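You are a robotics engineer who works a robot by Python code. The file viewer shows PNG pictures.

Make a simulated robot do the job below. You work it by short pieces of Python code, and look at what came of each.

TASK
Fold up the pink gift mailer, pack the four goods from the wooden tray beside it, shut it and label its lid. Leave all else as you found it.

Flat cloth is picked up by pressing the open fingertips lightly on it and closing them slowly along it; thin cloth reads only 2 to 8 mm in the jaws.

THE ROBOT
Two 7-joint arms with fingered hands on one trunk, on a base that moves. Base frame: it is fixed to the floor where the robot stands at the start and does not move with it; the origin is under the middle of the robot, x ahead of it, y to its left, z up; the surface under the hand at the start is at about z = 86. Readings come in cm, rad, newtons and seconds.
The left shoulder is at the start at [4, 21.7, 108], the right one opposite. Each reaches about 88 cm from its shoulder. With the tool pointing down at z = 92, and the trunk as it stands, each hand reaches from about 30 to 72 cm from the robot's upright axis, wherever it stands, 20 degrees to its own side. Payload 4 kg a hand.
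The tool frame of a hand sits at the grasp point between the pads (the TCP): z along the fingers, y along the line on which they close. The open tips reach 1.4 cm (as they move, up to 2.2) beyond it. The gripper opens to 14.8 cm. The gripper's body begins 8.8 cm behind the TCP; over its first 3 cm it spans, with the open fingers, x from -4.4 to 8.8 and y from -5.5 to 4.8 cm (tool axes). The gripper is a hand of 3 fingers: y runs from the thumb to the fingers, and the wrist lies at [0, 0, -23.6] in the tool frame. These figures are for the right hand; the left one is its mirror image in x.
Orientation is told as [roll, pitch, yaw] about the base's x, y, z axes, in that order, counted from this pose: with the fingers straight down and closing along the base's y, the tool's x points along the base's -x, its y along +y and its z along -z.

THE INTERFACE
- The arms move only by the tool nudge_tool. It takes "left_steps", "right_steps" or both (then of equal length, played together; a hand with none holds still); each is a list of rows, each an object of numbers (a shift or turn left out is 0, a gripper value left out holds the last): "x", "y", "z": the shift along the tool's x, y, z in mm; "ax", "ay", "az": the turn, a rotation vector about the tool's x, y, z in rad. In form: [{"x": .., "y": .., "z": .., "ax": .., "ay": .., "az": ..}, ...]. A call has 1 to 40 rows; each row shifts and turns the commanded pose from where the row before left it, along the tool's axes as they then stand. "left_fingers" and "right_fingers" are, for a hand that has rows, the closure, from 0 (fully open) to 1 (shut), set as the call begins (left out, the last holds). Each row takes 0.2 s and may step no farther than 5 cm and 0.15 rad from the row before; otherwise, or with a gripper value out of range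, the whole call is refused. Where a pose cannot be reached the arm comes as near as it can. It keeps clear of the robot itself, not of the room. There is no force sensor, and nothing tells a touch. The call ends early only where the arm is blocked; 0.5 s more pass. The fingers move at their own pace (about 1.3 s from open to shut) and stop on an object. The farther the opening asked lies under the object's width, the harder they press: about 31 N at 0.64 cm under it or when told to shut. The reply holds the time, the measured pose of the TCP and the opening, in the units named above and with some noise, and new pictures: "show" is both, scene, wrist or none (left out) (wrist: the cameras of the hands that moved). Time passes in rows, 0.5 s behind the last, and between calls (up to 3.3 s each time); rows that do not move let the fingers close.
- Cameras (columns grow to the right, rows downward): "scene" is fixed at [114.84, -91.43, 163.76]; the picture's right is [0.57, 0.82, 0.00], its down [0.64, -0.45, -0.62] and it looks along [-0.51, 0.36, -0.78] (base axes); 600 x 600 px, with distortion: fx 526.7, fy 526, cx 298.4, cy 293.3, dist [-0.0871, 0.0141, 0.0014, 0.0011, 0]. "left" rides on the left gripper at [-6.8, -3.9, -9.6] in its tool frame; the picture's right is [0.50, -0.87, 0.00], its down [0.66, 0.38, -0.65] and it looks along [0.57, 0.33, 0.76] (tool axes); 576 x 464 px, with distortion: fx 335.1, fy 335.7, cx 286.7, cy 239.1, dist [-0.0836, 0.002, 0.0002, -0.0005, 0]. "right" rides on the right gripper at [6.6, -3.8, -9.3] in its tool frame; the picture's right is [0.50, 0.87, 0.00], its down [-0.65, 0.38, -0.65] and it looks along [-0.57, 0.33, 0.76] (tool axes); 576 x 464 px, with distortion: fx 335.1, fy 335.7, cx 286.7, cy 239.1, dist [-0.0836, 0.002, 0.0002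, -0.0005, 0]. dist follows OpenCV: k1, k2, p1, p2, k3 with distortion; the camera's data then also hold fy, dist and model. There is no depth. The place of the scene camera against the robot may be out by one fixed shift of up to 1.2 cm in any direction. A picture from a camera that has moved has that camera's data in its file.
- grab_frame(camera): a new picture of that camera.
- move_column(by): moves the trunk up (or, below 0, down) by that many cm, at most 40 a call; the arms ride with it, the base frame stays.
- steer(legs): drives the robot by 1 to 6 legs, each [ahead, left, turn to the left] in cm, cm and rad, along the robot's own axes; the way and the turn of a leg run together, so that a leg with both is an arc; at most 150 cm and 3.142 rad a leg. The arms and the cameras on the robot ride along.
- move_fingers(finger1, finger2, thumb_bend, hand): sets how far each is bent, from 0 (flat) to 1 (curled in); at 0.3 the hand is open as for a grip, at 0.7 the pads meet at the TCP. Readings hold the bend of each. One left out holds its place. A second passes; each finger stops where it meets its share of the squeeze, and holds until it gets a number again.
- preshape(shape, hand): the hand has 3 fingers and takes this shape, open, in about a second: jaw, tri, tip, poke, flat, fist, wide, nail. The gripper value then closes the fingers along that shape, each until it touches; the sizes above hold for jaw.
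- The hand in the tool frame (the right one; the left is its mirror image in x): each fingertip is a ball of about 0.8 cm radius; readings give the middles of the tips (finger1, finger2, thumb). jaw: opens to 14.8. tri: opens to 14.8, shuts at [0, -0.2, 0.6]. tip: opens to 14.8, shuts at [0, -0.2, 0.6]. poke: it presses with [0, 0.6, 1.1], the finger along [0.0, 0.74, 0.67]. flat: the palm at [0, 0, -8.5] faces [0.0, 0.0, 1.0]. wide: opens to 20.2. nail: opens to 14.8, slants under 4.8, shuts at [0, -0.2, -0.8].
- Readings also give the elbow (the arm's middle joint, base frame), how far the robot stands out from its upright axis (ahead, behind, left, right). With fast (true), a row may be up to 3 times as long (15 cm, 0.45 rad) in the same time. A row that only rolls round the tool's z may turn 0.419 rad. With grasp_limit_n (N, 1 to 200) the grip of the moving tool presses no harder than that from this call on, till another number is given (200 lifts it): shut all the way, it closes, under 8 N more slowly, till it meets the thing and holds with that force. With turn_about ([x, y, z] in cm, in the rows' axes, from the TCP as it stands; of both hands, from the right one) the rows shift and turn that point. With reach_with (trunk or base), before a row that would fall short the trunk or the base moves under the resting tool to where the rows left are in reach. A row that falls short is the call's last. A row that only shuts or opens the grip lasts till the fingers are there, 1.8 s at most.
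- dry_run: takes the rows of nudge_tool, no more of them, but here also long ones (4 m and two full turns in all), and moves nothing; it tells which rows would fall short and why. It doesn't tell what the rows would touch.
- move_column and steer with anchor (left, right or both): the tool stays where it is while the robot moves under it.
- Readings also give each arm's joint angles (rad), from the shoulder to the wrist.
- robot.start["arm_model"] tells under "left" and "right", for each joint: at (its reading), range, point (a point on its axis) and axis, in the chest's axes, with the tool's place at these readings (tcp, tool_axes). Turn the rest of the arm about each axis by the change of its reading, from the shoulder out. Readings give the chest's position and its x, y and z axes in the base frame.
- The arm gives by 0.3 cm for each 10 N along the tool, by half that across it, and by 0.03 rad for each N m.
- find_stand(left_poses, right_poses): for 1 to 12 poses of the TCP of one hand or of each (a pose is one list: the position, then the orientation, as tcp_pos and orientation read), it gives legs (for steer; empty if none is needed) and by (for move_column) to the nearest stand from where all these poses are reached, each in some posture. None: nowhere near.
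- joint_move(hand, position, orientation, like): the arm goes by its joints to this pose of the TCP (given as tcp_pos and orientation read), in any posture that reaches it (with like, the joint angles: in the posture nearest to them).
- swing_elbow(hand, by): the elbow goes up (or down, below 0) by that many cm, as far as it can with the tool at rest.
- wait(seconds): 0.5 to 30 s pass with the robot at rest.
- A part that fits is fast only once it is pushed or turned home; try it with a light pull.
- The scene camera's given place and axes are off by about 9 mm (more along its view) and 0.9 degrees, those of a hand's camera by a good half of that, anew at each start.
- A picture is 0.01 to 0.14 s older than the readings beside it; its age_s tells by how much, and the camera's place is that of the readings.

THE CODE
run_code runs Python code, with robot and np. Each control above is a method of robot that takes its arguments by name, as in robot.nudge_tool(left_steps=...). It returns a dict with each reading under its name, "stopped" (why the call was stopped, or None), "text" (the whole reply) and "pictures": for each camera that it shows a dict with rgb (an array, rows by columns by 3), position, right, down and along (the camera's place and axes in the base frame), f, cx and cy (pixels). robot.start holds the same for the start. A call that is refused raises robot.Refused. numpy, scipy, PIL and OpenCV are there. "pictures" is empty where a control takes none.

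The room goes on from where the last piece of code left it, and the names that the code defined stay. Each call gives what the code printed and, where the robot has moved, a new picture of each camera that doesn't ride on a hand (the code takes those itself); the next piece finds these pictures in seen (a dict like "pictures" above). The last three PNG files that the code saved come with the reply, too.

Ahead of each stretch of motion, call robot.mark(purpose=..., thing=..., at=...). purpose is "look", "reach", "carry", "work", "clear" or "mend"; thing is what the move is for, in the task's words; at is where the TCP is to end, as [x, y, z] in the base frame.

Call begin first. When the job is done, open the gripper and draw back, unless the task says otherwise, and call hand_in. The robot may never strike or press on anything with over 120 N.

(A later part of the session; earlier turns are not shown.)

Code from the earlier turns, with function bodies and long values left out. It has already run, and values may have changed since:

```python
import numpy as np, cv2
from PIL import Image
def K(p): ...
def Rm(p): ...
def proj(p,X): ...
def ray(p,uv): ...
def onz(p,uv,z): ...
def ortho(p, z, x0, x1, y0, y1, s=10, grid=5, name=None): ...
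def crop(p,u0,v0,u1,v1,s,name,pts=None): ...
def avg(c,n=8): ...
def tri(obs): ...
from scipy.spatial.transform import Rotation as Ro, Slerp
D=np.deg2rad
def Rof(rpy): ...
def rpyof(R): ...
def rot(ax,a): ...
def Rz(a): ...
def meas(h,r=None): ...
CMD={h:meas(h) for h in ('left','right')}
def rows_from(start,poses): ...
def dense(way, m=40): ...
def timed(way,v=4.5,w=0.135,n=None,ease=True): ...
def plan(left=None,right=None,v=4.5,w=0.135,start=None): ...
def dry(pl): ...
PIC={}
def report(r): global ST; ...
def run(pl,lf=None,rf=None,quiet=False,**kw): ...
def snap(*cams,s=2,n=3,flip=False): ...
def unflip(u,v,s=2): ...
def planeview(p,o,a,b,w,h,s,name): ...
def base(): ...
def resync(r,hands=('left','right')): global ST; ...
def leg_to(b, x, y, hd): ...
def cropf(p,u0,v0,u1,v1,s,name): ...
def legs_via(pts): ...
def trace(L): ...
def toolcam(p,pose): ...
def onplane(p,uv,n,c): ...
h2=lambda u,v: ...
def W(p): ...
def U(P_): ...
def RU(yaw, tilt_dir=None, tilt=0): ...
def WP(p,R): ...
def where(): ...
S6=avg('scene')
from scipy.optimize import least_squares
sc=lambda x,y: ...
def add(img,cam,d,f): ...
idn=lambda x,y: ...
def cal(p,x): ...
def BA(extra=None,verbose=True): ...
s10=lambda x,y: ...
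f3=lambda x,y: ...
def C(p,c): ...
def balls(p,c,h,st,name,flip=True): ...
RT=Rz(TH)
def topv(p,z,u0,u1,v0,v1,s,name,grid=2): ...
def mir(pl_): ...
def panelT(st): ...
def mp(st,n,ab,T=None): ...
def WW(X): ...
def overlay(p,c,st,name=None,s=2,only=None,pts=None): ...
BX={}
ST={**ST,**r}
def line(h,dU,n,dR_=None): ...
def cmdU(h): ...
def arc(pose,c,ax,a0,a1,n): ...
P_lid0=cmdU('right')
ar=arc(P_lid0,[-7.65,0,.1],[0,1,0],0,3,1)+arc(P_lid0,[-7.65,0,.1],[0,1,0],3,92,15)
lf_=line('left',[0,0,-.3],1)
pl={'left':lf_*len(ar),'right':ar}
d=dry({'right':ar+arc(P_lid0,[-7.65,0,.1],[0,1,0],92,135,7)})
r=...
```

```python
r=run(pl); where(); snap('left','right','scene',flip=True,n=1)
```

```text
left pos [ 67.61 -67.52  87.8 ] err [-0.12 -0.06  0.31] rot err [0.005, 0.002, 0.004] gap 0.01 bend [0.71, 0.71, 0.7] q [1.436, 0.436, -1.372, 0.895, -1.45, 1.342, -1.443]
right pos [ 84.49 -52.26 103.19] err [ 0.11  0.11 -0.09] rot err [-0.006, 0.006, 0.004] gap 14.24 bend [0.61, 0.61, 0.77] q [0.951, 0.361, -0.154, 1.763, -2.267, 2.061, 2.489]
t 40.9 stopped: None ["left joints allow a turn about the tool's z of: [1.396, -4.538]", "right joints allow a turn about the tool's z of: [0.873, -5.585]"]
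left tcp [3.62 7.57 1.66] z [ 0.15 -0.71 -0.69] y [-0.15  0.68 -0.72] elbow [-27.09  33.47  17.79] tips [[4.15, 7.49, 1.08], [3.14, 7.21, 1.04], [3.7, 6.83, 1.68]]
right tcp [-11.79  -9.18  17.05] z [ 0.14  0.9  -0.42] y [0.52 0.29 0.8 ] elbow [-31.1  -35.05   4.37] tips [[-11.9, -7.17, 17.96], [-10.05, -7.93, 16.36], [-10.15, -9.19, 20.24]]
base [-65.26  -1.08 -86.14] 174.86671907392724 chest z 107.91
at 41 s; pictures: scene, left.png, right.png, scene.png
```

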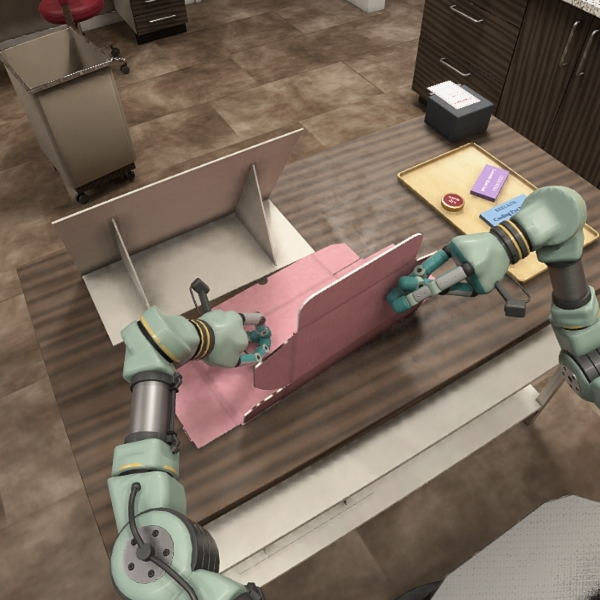

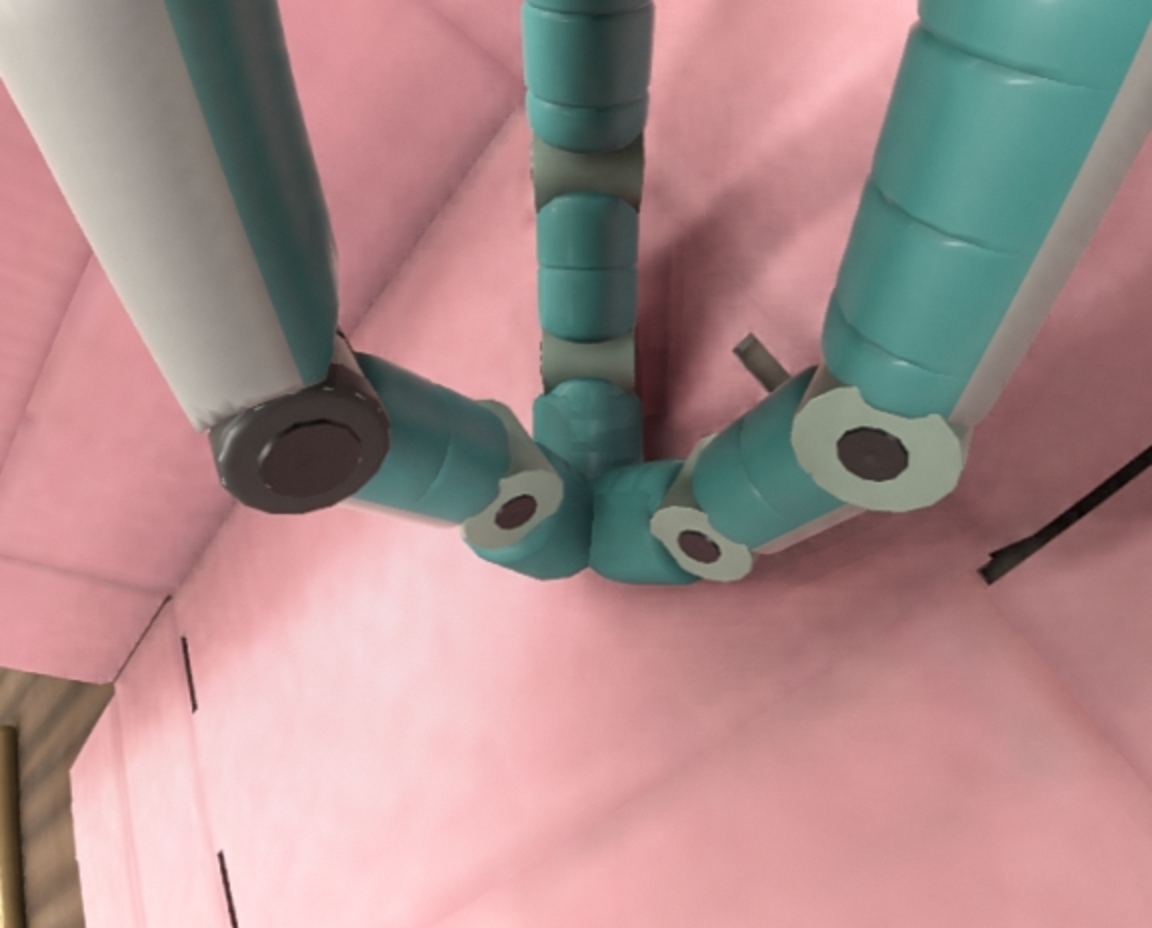

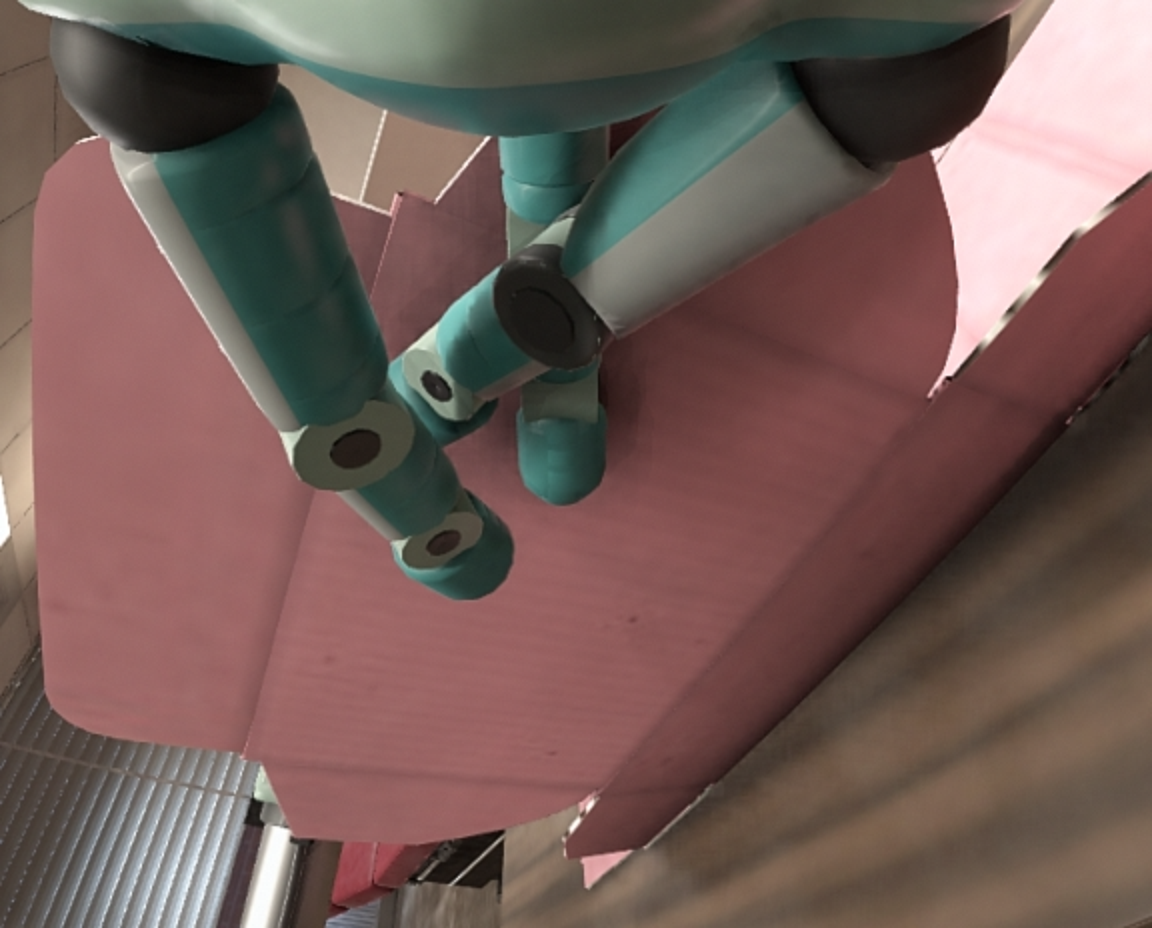

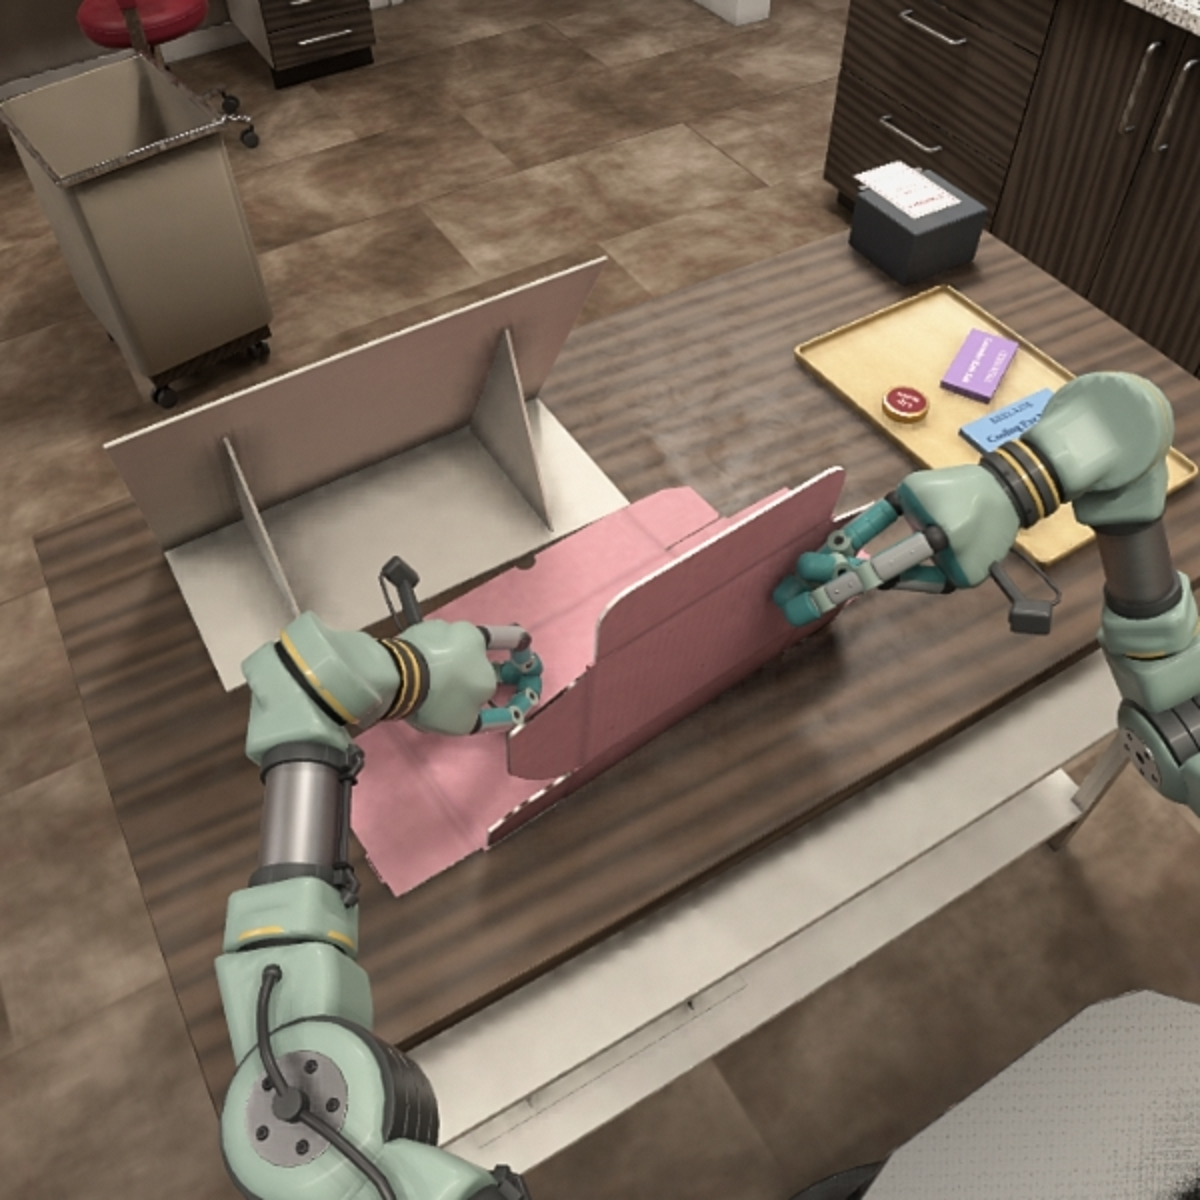

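```python
def fit(st,free,obs,prior=None):
    # obs: (cam, panel, (a,b), (x,y) in the 2x picture as shown)
    cams={c:C(PIC[c],c) for c in {o[0] for o in obs}}
    def res(x):
        s={**st,**dict(zip(free,x))}; T=panelT(s); r=[]
        for c,n,ab,xy in obs:
            uv=np.array(h2(*xy) if c=='scene' else unflip(*xy)); X=WW(mp(s,n,ab,T))
            d=np.linalg.norm(X[0]-cams[c]['position'])
            sig=np.hypot(0.8,0.12*cams[c]['f']/d)
            r+=list((proj(cams[c],X)[0]-uv)/sig)
        r+=[(x[i]-st.get(k,0))/((prior or {}).get(k,60)) for i,k in enumerate(free)]
        return np.array(r)
    s=least_squares(res,[st.get(k,0.) for k in free],loss='soft_l1')
    out={**st,**{k:float(v) for k,v in zip(free,s.x)}}
    sd=np.sqrt(np.diag(np.linalg.inv(s.jac.T@s.jac)))
    print({k:(round(out[k],2),round(float(e),2)) for k,e in zip(free,sd)}); print('res',np.linalg.norm(s.fun[:2*len(obs)].reshape(-1,2),axis=1).round(1))
    return out
def show(st,*cams):
    for c in cams: overlay(PIC[c],c,st)
BX=fit(dict(B=70,lid=20),['u','v','yaw','pitch','roll','z','B','lid','tuck'],[
 ('scene','eFM',(13,-18.75),(690,487)),('scene','iP',(-7.08,26.53),(397,894)),('scene','F',(13.8,0),(527,568)),('scene','fP',(-26.9,16.9),(510,733)),('scene','tuck',(-36.35,8.3),(624,590)),
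 ('right','fP',(-26.9,16.9),(291,836)),('right','lid',(-29.75,10.75),(244,760)),('right','lid',(-29.75,-10.75),(399,193)),('right','eBP',(-13,18.75),(566,856)),('right','iP',(-7.08,26.53),(587,888)),('right','B',(-14.8,-11.5),(946,380)),
 ('left','base',(2.5,11.22),(742,342)),('left','base',(-5.6,-11.22),(185,637)),('left','base',(-2.5,-11.22),(194,711)),('left','base',(2.5,-11.22),(221,852)),('left','base',(7.9,11.6),(985,579)),('left','iM',(-7.08,-26.53),(71,769))])
show(BX,'scene','left','right')
```

```text
{'u': (1.34, 0.05), 'v': (-0.65, 0.05), 'yaw': (6.13, 0.15), 'pitch': (0.21, 0.56), 'roll': (0.13, 0.14), 'z': (-0.11, 0.06), 'B': (75.3, 1.31), 'lid': (7.82, 1.58), 'tuck': (2.41, 2.2)}
res [0.6 0.6 2.2 1.9 0.6 1.  0.3 1.6 1.1 1.2 0.3 0.4 0.8 0.1 0.5 0.5 0.9]
at 41 s; pictures: scene.png, left.png, right.png
```

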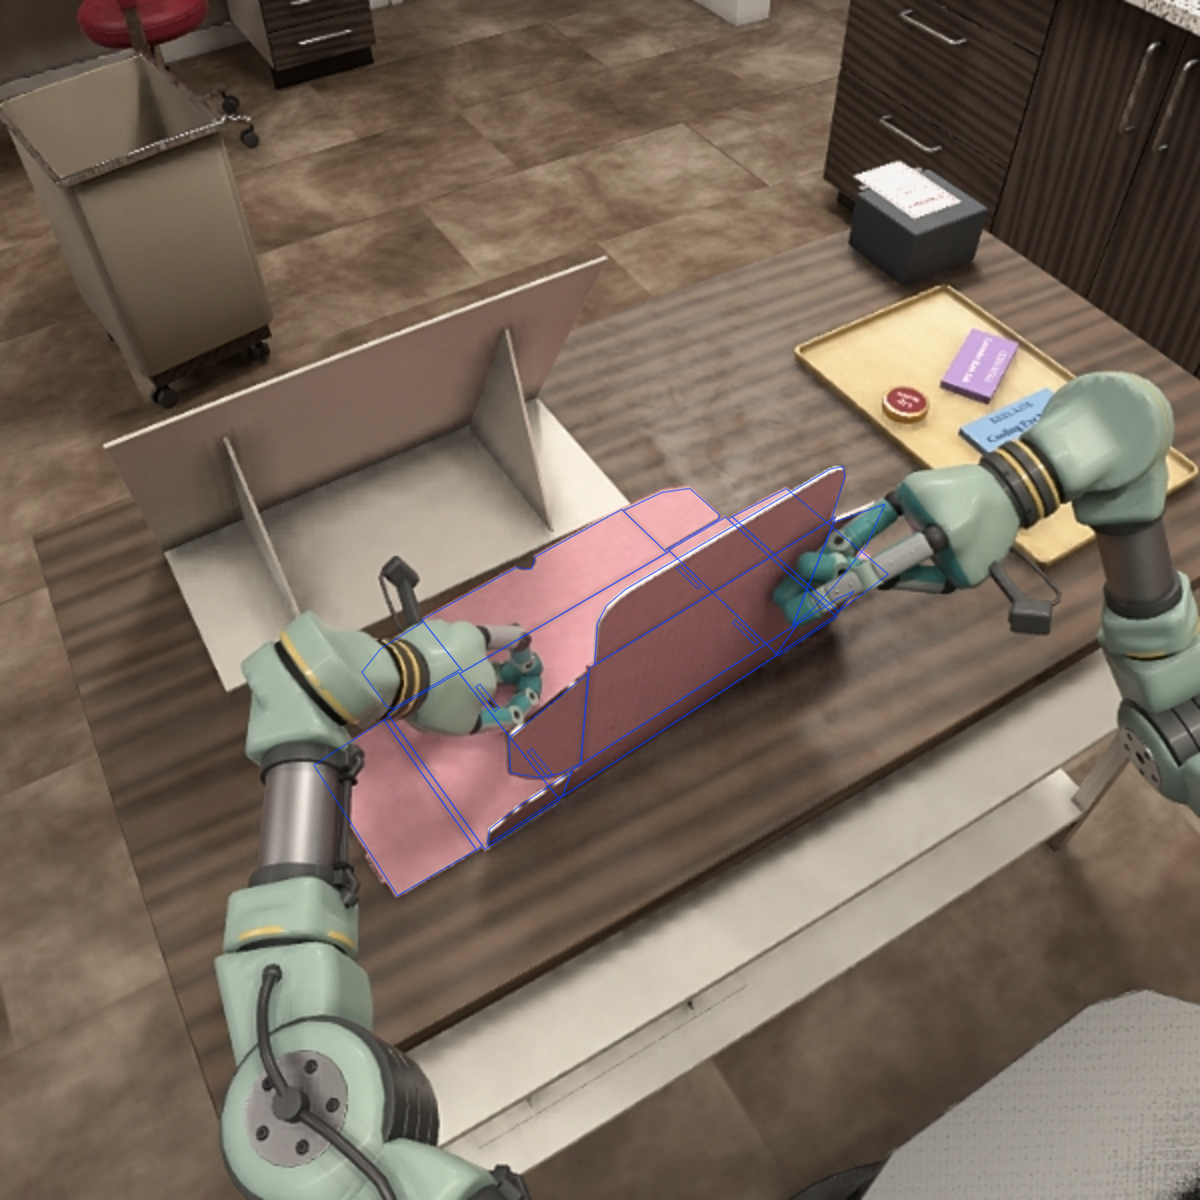

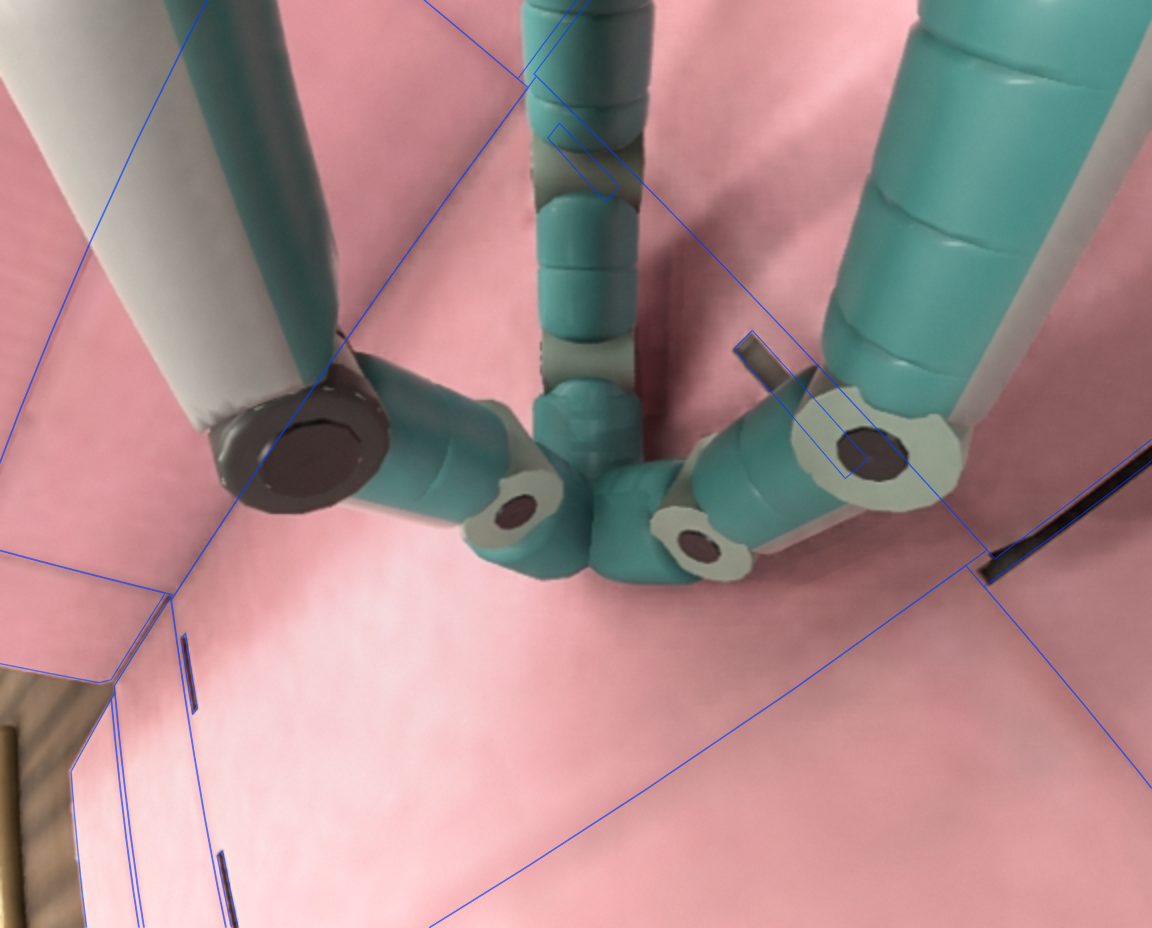

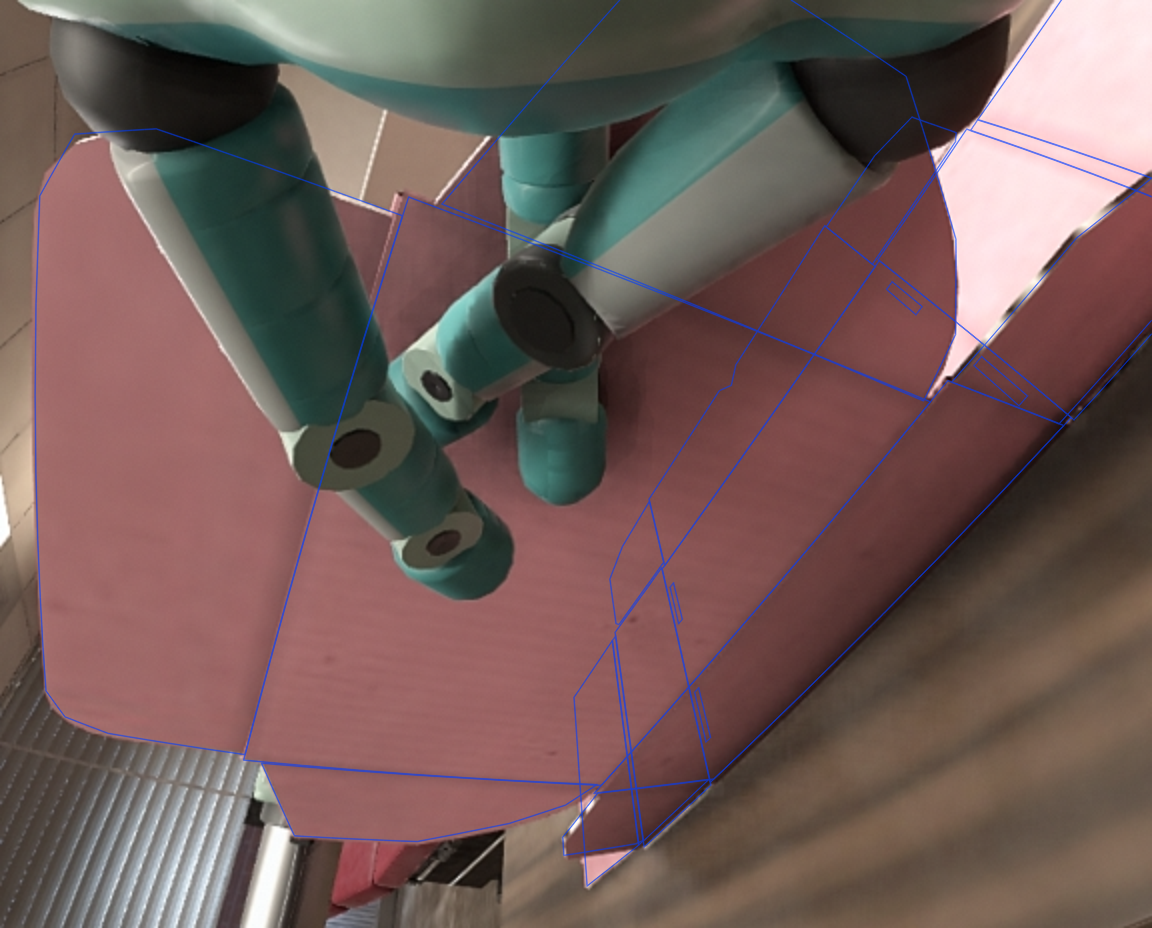

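```python
p0,R0_=cmdU('right')
Rpre=RU(70,45,35)
mid=Ro.from_matrix([R0_,Rpre]); Rm_=Slerp([0,1],mid)([.25,.6]).as_matrix()
print(np.rad2deg((mid[0].inv()*mid[1]).magnitude()),[x[:,2] for x in Rm_])
way=[arc((p0,R0_),[-7.65,0,.1],[0,1,0],0,-20,1)[0],WP([-23,-17,17],Rm_[0]@np.eye(3)),WP([-25,-23,24],Rm_[1]),WP([-24,-21,32],Rpre)]
pl=plan(right=way); print(len(pl['right'])); d=dry(pl)
```

```text
122.64888384170135 [array([ 0.08,  0.8 , -0.59]), array([ 0.15,  0.6 , -0.78])]
19
every row is in reach
right fingertips at the last pose, as now bent (base frame): [[98.8, -41.7, 116.0], [97.5, -43.5, 117.4], [101.3, -42.7, 118.1]]
at 41 s; pictures: scene
```

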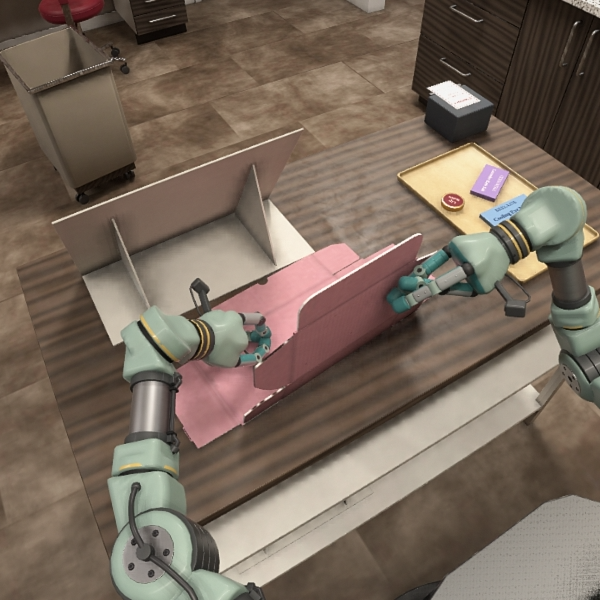

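```python
robot.mark(purpose='reach',thing='top of the mailer lid',at=W([-24,-21,32]).round(1).tolist())
r=run(pl); where(); snap('left','right','scene',flip=True,n=1)
show({**BX,'B':60,'lid':0,'tuck':0},'scene','right')
```

```text
left pos [ 67.64 -67.55  87.8 ] err [-0.09 -0.09  0.31] rot err [0.005, 0.002, 0.004] gap 0.01 bend [0.71, 0.71, 0.7] q [1.436, 0.436, -1.372, 0.892, -1.45, 1.346, -1.445]
right pos [ 98.03 -41.35 118.03] err [ 0.29  0.26 -0.11] rot err [-0.003, 0.005, 0.002] gap 0.0 bend [0.59, 0.6, 0.77] q [1.824, 0.857, -0.73, 2.004, -2.1, 2.349, 0.805]
t 45.3 stopped: None ["right joints allow a turn about the tool's z of: [2.443, -3.84]"]
left tcp [3.58 7.6  1.66] z [ 0.15 -0.71 -0.69] y [-0.15  0.68 -0.72] elbow [-27.09  33.47  17.79] tips [[4.11, 7.52, 1.08], [3.11, 7.24, 1.04], [3.67, 6.86, 1.68]]
right tcp [-24.27 -21.29  31.89] z [ 0.41  0.41 -0.82] y [-0.89  0.4  -0.25] elbow [-36.84 -48.87  30.7 ] tips [[-25.08, -21.32, 29.56], [-24.0, -19.08, 31.28], [-27.73, -20.36, 31.98]]
base [-65.26  -1.08 -86.14] 174.86671907392724 chest z 108.03
at 45 s; pictures: scene, left.png, scene.png, right.png
```

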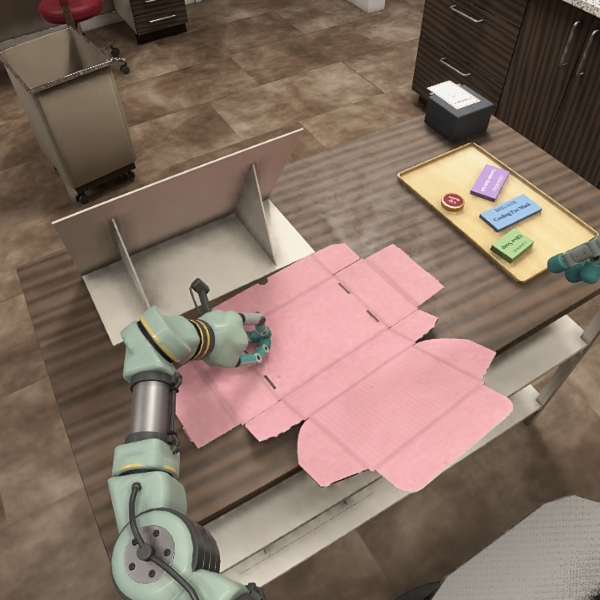

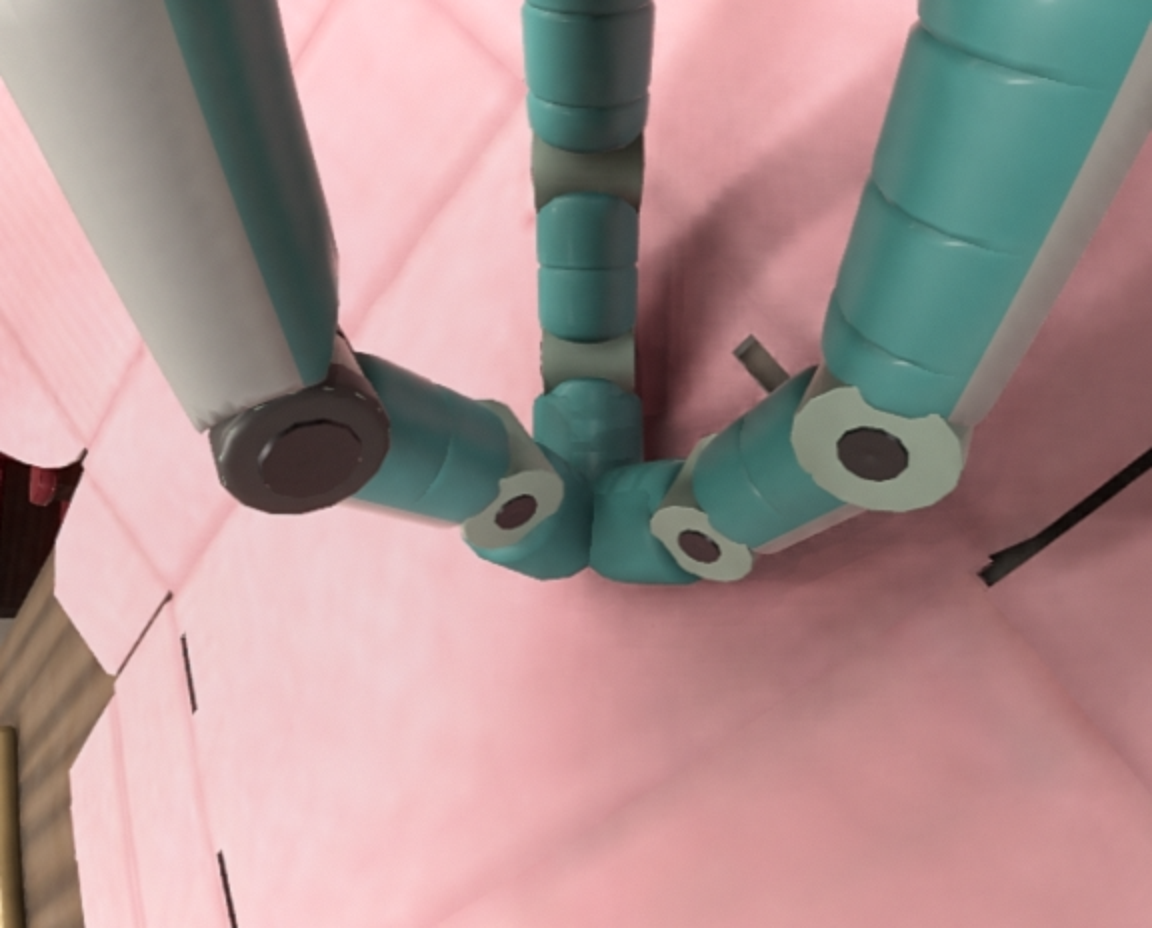

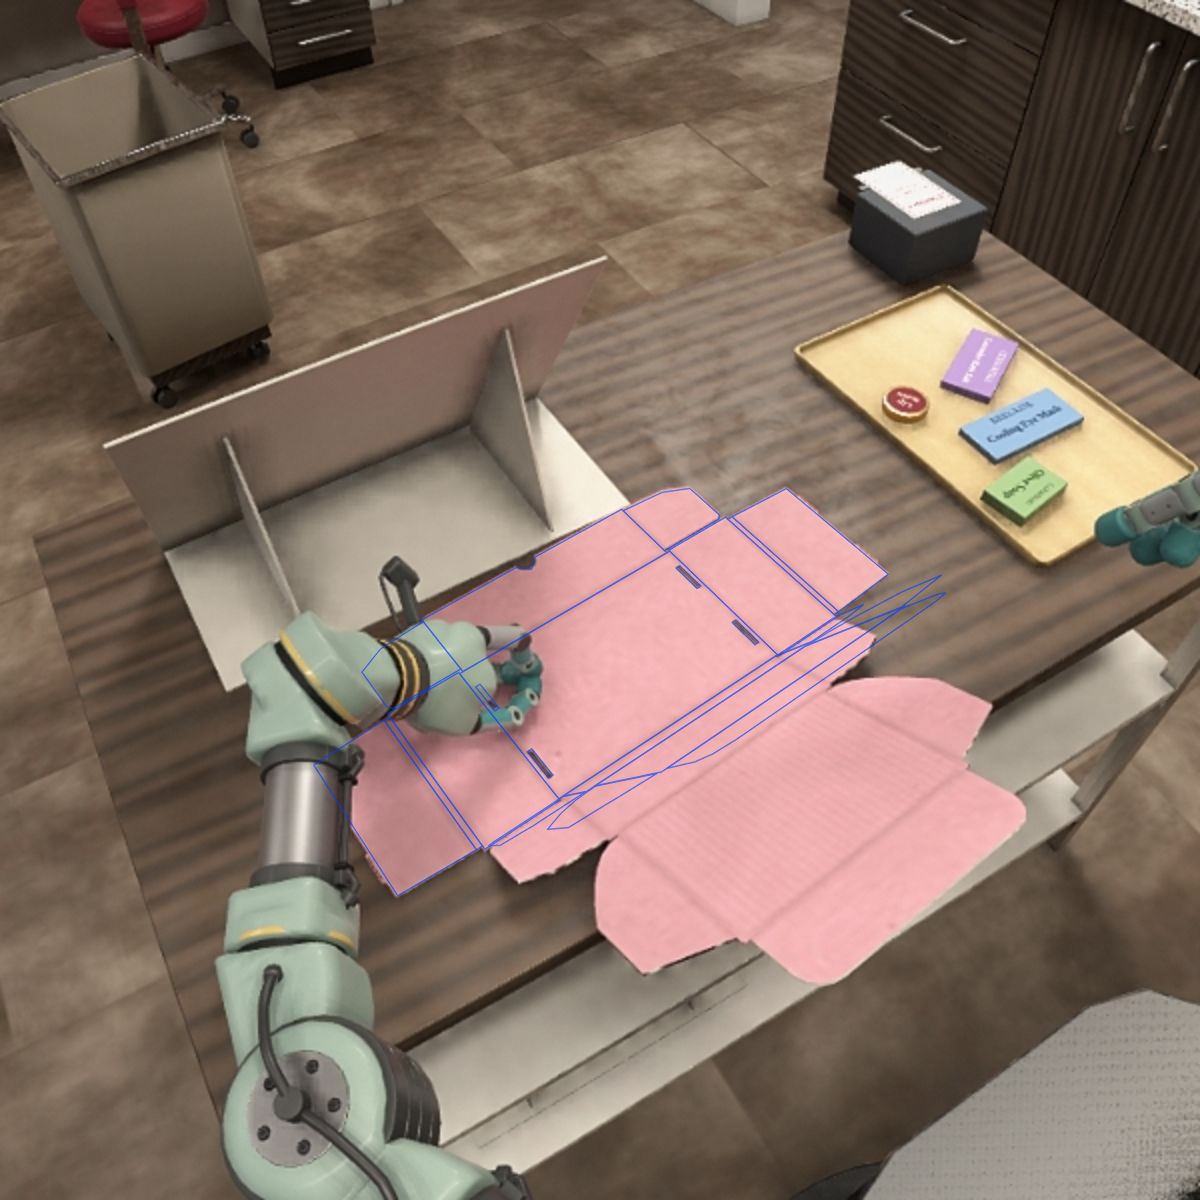

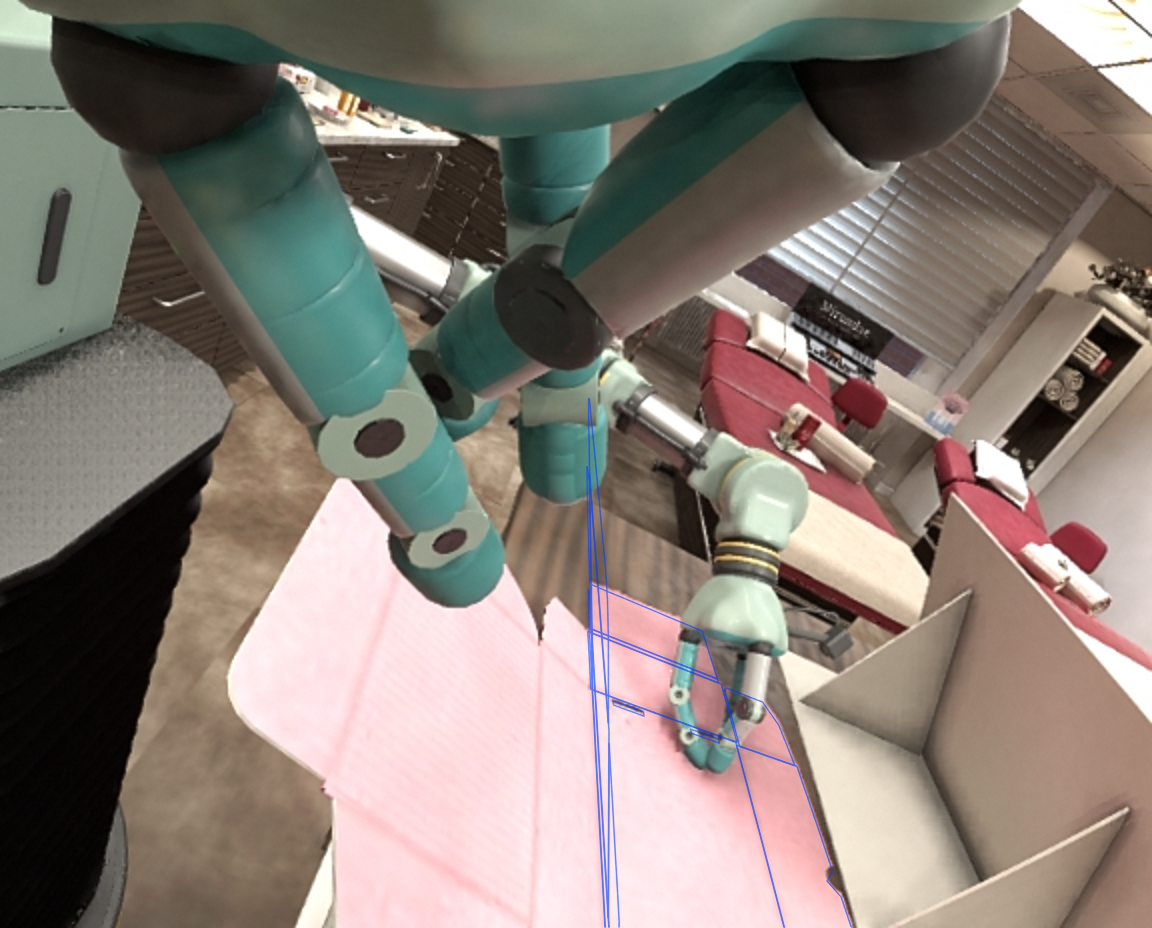

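```python
BX=fit({**BX,'B':25,'lid':0,'tuck':0,'z':0,'pitch':0,'roll':0},['u','v','yaw','B','lid','tuck'],[
 ('scene','eFM',(13,-18.75),(690,487)),('scene','iP',(-7.08,26.53),(397,894)),('scene','iM',(-7.08,-26.53),(887,574)),('scene','fP',(-26.9,16.9),(645,973)),('scene','fM',(-26.9,-16.9),(991,704)),
 ('scene','eBP',(-13,18.75),(519,881)),('scene','eBM',(-13,-18.75),(876,636)),('scene','tuck',(-35.8,9.7),(822,982)),('scene','tuck',(-35.8,-9.7),(1024,807)),
 ('right','lid',(-29.75,-10.75),(322,790)),('right','eBP',(-13,18.75),(556,597)),('right','tuck',(-35.8,-9.7),(228,688)),
 ('left','eBM',(-13,-18.75),(54,594)),('left','B',(-14.8,-11.5),(84,457)),('left','iM',(-7.08,-26.53),(71,769))])
show(BX,'scene','right')
```

```text
{'u': (1.23, 0.07), 'v': (-0.62, 0.08), 'yaw': (6.14, 0.18), 'B': (25.27, 0.85), 'lid': (0.7, 1.48), 'tuck': (2.64, 3.21)}
res [0.2 1.2 0.9 1.  1.4 0.2 0.4 1.8 1.5 1.5 1.  2.5 1.1 1.4 1.9]
at 45 s; pictures: scene.png, right.png
```

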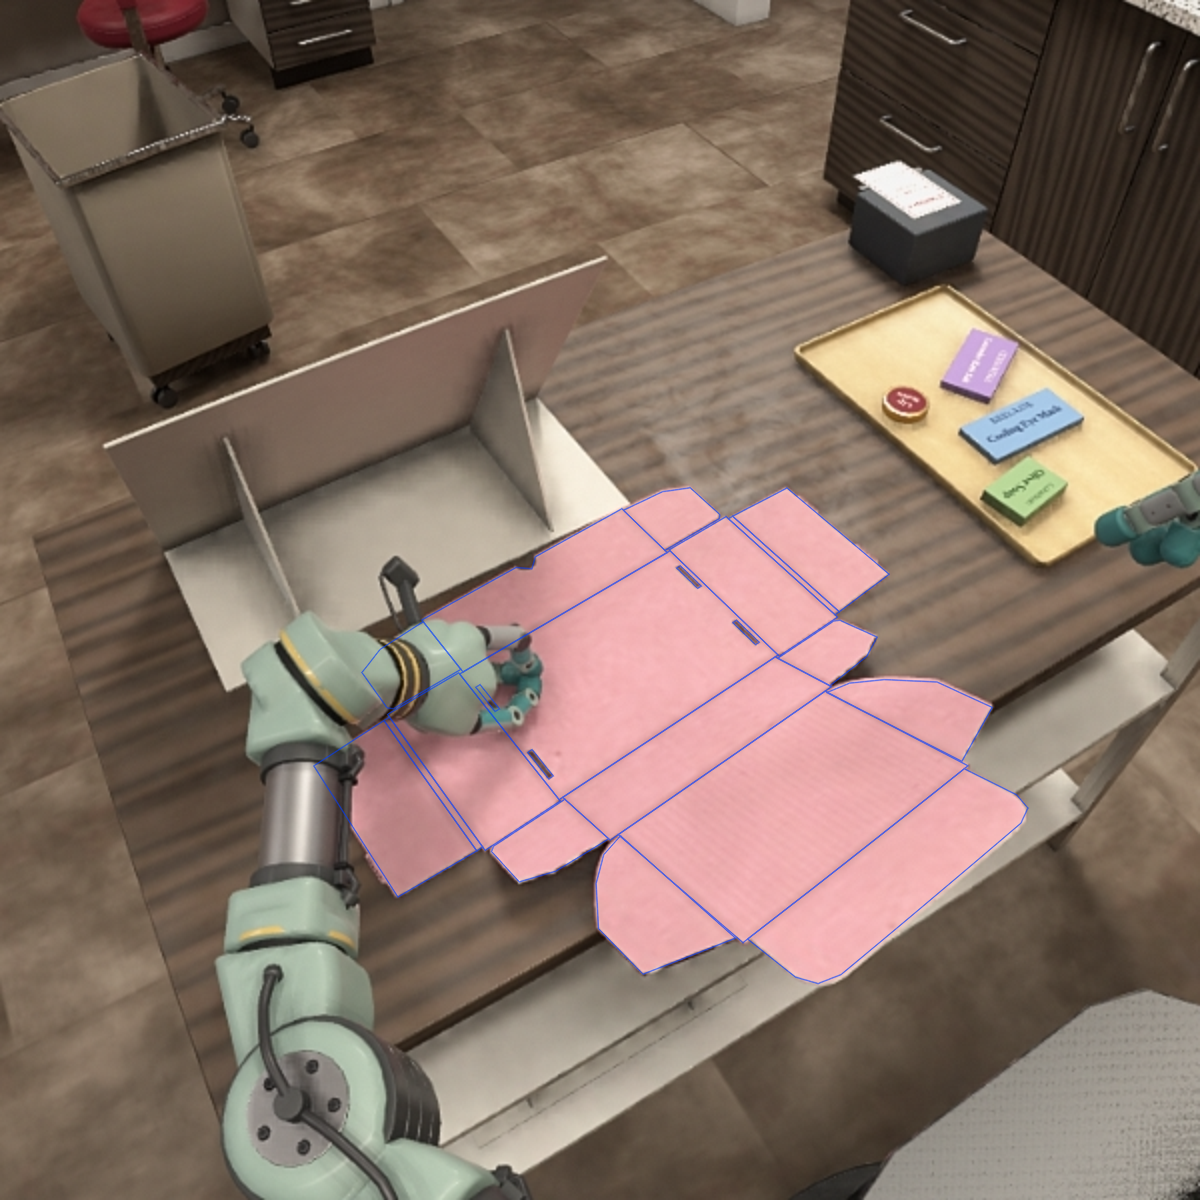

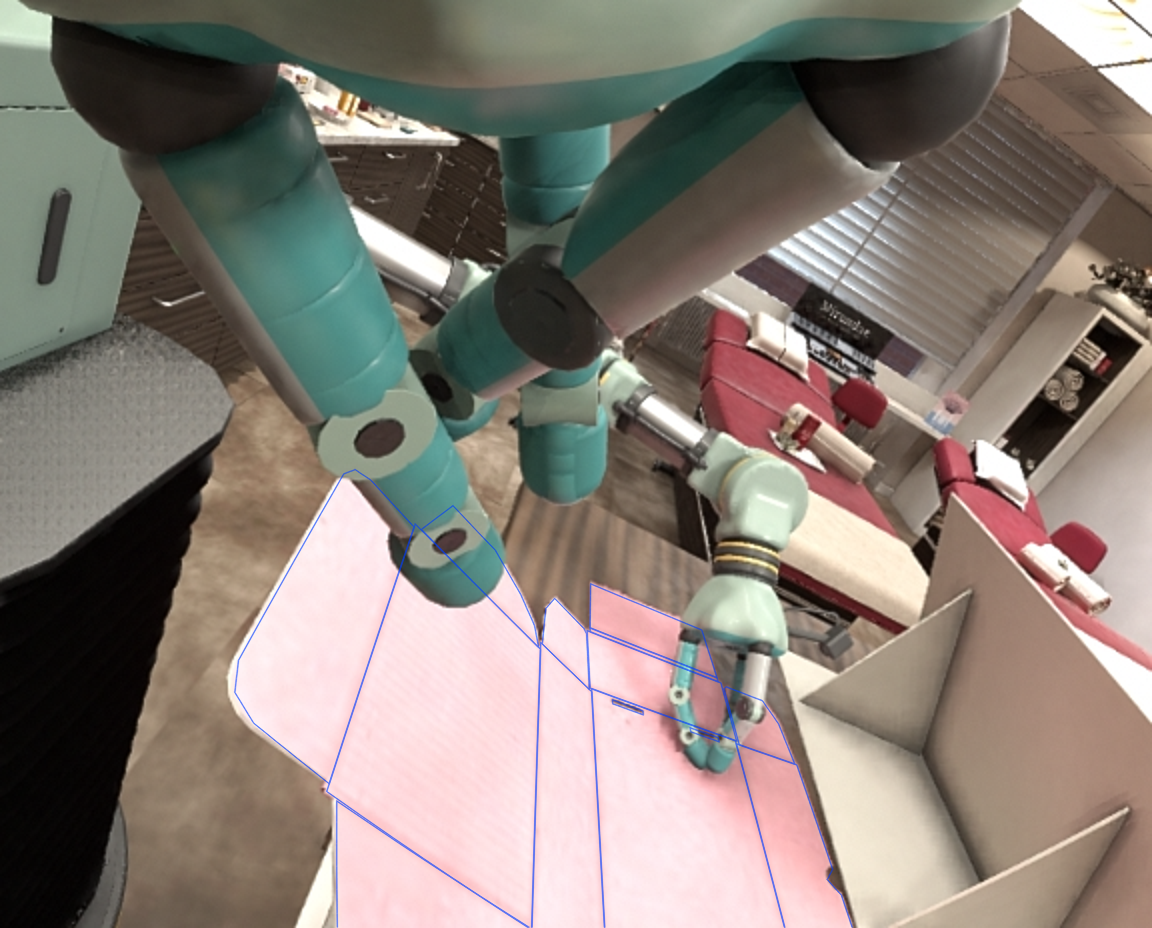

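```python
def sync(*hs):
    for h in hs: CMD[h]=meas(h)
sync('right')
def Rzy(z,y):
    z=np.array(z,float); z/=np.linalg.norm(z); y=np.array(y,float); y=y-z*(y@z); y/=np.linalg.norm(y); return np.c_[np.cross(y,z),y,z]
def lidframe(st,th):
    Q=Rz(D(st['yaw'])); t=D(th)
    return np.array([st['u'],st['v'],.1])+Q@[-7.65,0,0], Q@[-np.cos(t),0,np.sin(t)], Q@[0,1,0], Q@[np.sin(t),0,np.cos(t)]
tipR=np.array([-1.7,1.0,1.5])
def pushpose(st,th,rho=11.5,b=3.0,off=1.25,a=28,thh=None,bb=.12):
    c,er,ev,en=lidframe(st,th); _,er2,_,en2=lidframe(st,th if thh is None else thh)
    d=np.cos(D(a))*ev+np.sin(D(a))*en2-bb*er2
    R=Rzy(d,en2)@Rz(D(-60))      # finger2 toward the lid
    return c+rho*er+b*ev-off*en-R@tipR,R
B2={**BX,'u':BX['u']-7}
p,R=pushpose(B2,25,off=2.5); print(p,R@tipR,R[:,2],p-23.6*R[:,2],p+R@[6.6,-3.8,-9.3])
pre=p-25*np.array([0,1,0])+[-1,0,0]
p0,R0_=cmdU('right'); Rmid=Slerp([0,1],Ro.from_matrix([R0_,R]))([.45]).as_matrix()[0]
pl=plan(left=[(CMD['left'][0]+RT@[-7,0,0],CMD['left'][1])],right=[WP([-28,-27,16],Rmid),WP(pre,R)])
print(pre,len(pl['left'])); d=dry(pl)
d=dry({'right':pl['right'][::2]+[WP(pre,R),WP(p,R)]+[WP(*pushpose(B2,t,thh=25+(t-25)*.8)) for t in range(30,160,10)]})
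df=np.abs(PIC['scene']['rgb'].astype(float)-S6['rgb'])[110:280,130:330].mean(2)
Image.fromarray(np.clip(df*4,0,255).astype(np.uint8)).resize((800,680)).save('c.png')
```

```text
[-26.13  -0.2    0.5 ] [1.02 0.52 2.2 ] [0.21 0.9  0.37] [-31.07 -21.54  -8.29] [-30.86  -5.37  -9.27]
[-27.13 -25.2    0.5 ] 15
every row is in reach
left fingertips at the last pose, as now bent (base frame): [[74.2, -68.1, 86.8], [75.2, -68.0, 86.8], [74.6, -67.5, 87.4]]
right fingertips at the last pose, as now bent (base frame): [[102.5, -39.6, 87.6], [100.0, -38.3, 88.7], [103.6, -36.4, 88.9]]
every row is in reach
right fingertips at the last pose, as now bent (base frame): [[76.9, -64.8, 95.8], [76.2, -63.5, 93.1], [75.3, -61.7, 96.6]]
at 45 s; pictures: scene, c.png
```

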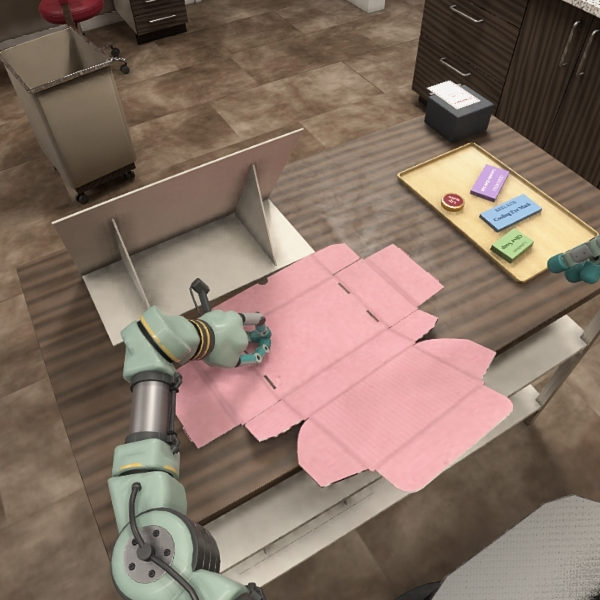

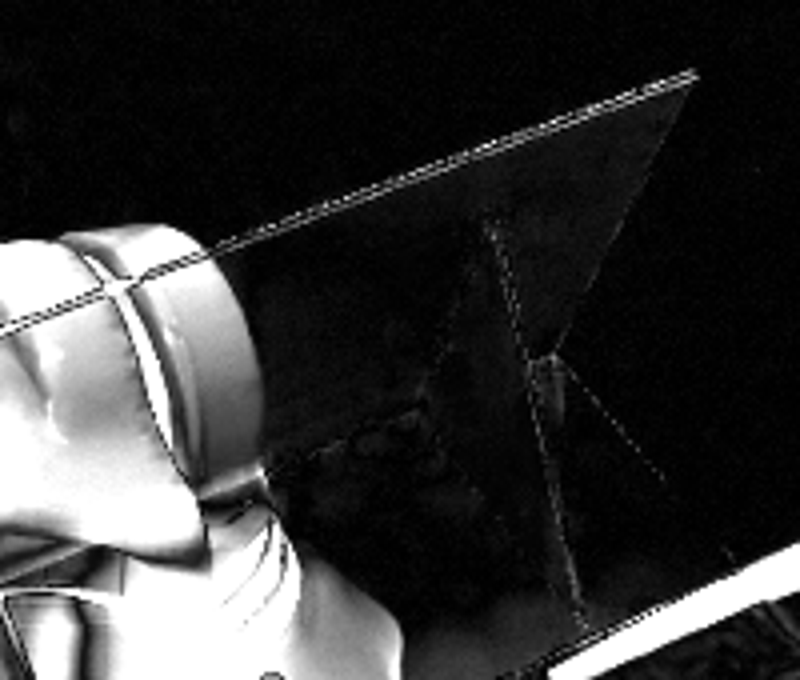

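```python
robot.mark(purpose='mend',thing='pink gift mailer: slide it clear of the guide, get under the lid again',at=W(pre).round(1).tolist())
r=run(pl); where(); snap('left','right','scene',flip=True,n=1); show(B2,'scene','left','right')
```

```text
left pos [ 74.63 -68.26  87.81] err [-0.07 -0.16  0.32] rot err [0.006, 0.005, 0.006] gap 0.01 bend [0.71, 0.71, 0.7] q [1.391, 0.641, -1.367, 1.375, -1.518, 1.182, -1.115]
right pos [101.14 -37.91  86.65] err [-0.1  -0.2   0.01] rot err [0.0, 0.001, 0.002] gap 14.22 bend [0.6, 0.6, 0.77] q [-0.012, 0.374, 0.372, 1.693, -1.426, 1.885, 0.628]
t 48.9 stopped: None ["left joints allow a turn about the tool's z of: [1.745, -4.189]", "right joints allow a turn about the tool's z of: [2.443, -3.491]"]
left tcp [-3.44  7.66  1.67] z [ 0.16 -0.71 -0.69] y [-0.14  0.67 -0.72] elbow [-30.52  40.1   17.12] tips [[-2.91, 7.58, 1.09], [-3.91, 7.3, 1.04], [-3.35, 6.92, 1.69]]
right tcp [-27.05 -25.     0.51] z [0.21 0.9  0.37] y [-0.6  -0.18  0.78] elbow [-58.42 -36.9  -11.82] tips [[-28.57, -23.38, 1.38], [-26.04, -24.39, 2.49], [-29.31, -26.64, 2.76]]
base [-65.26  -1.08 -86.14] 174.86671907392724 chest z 108.0
at 49 s; pictures: scene, scene.png, left.png, right.png
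```

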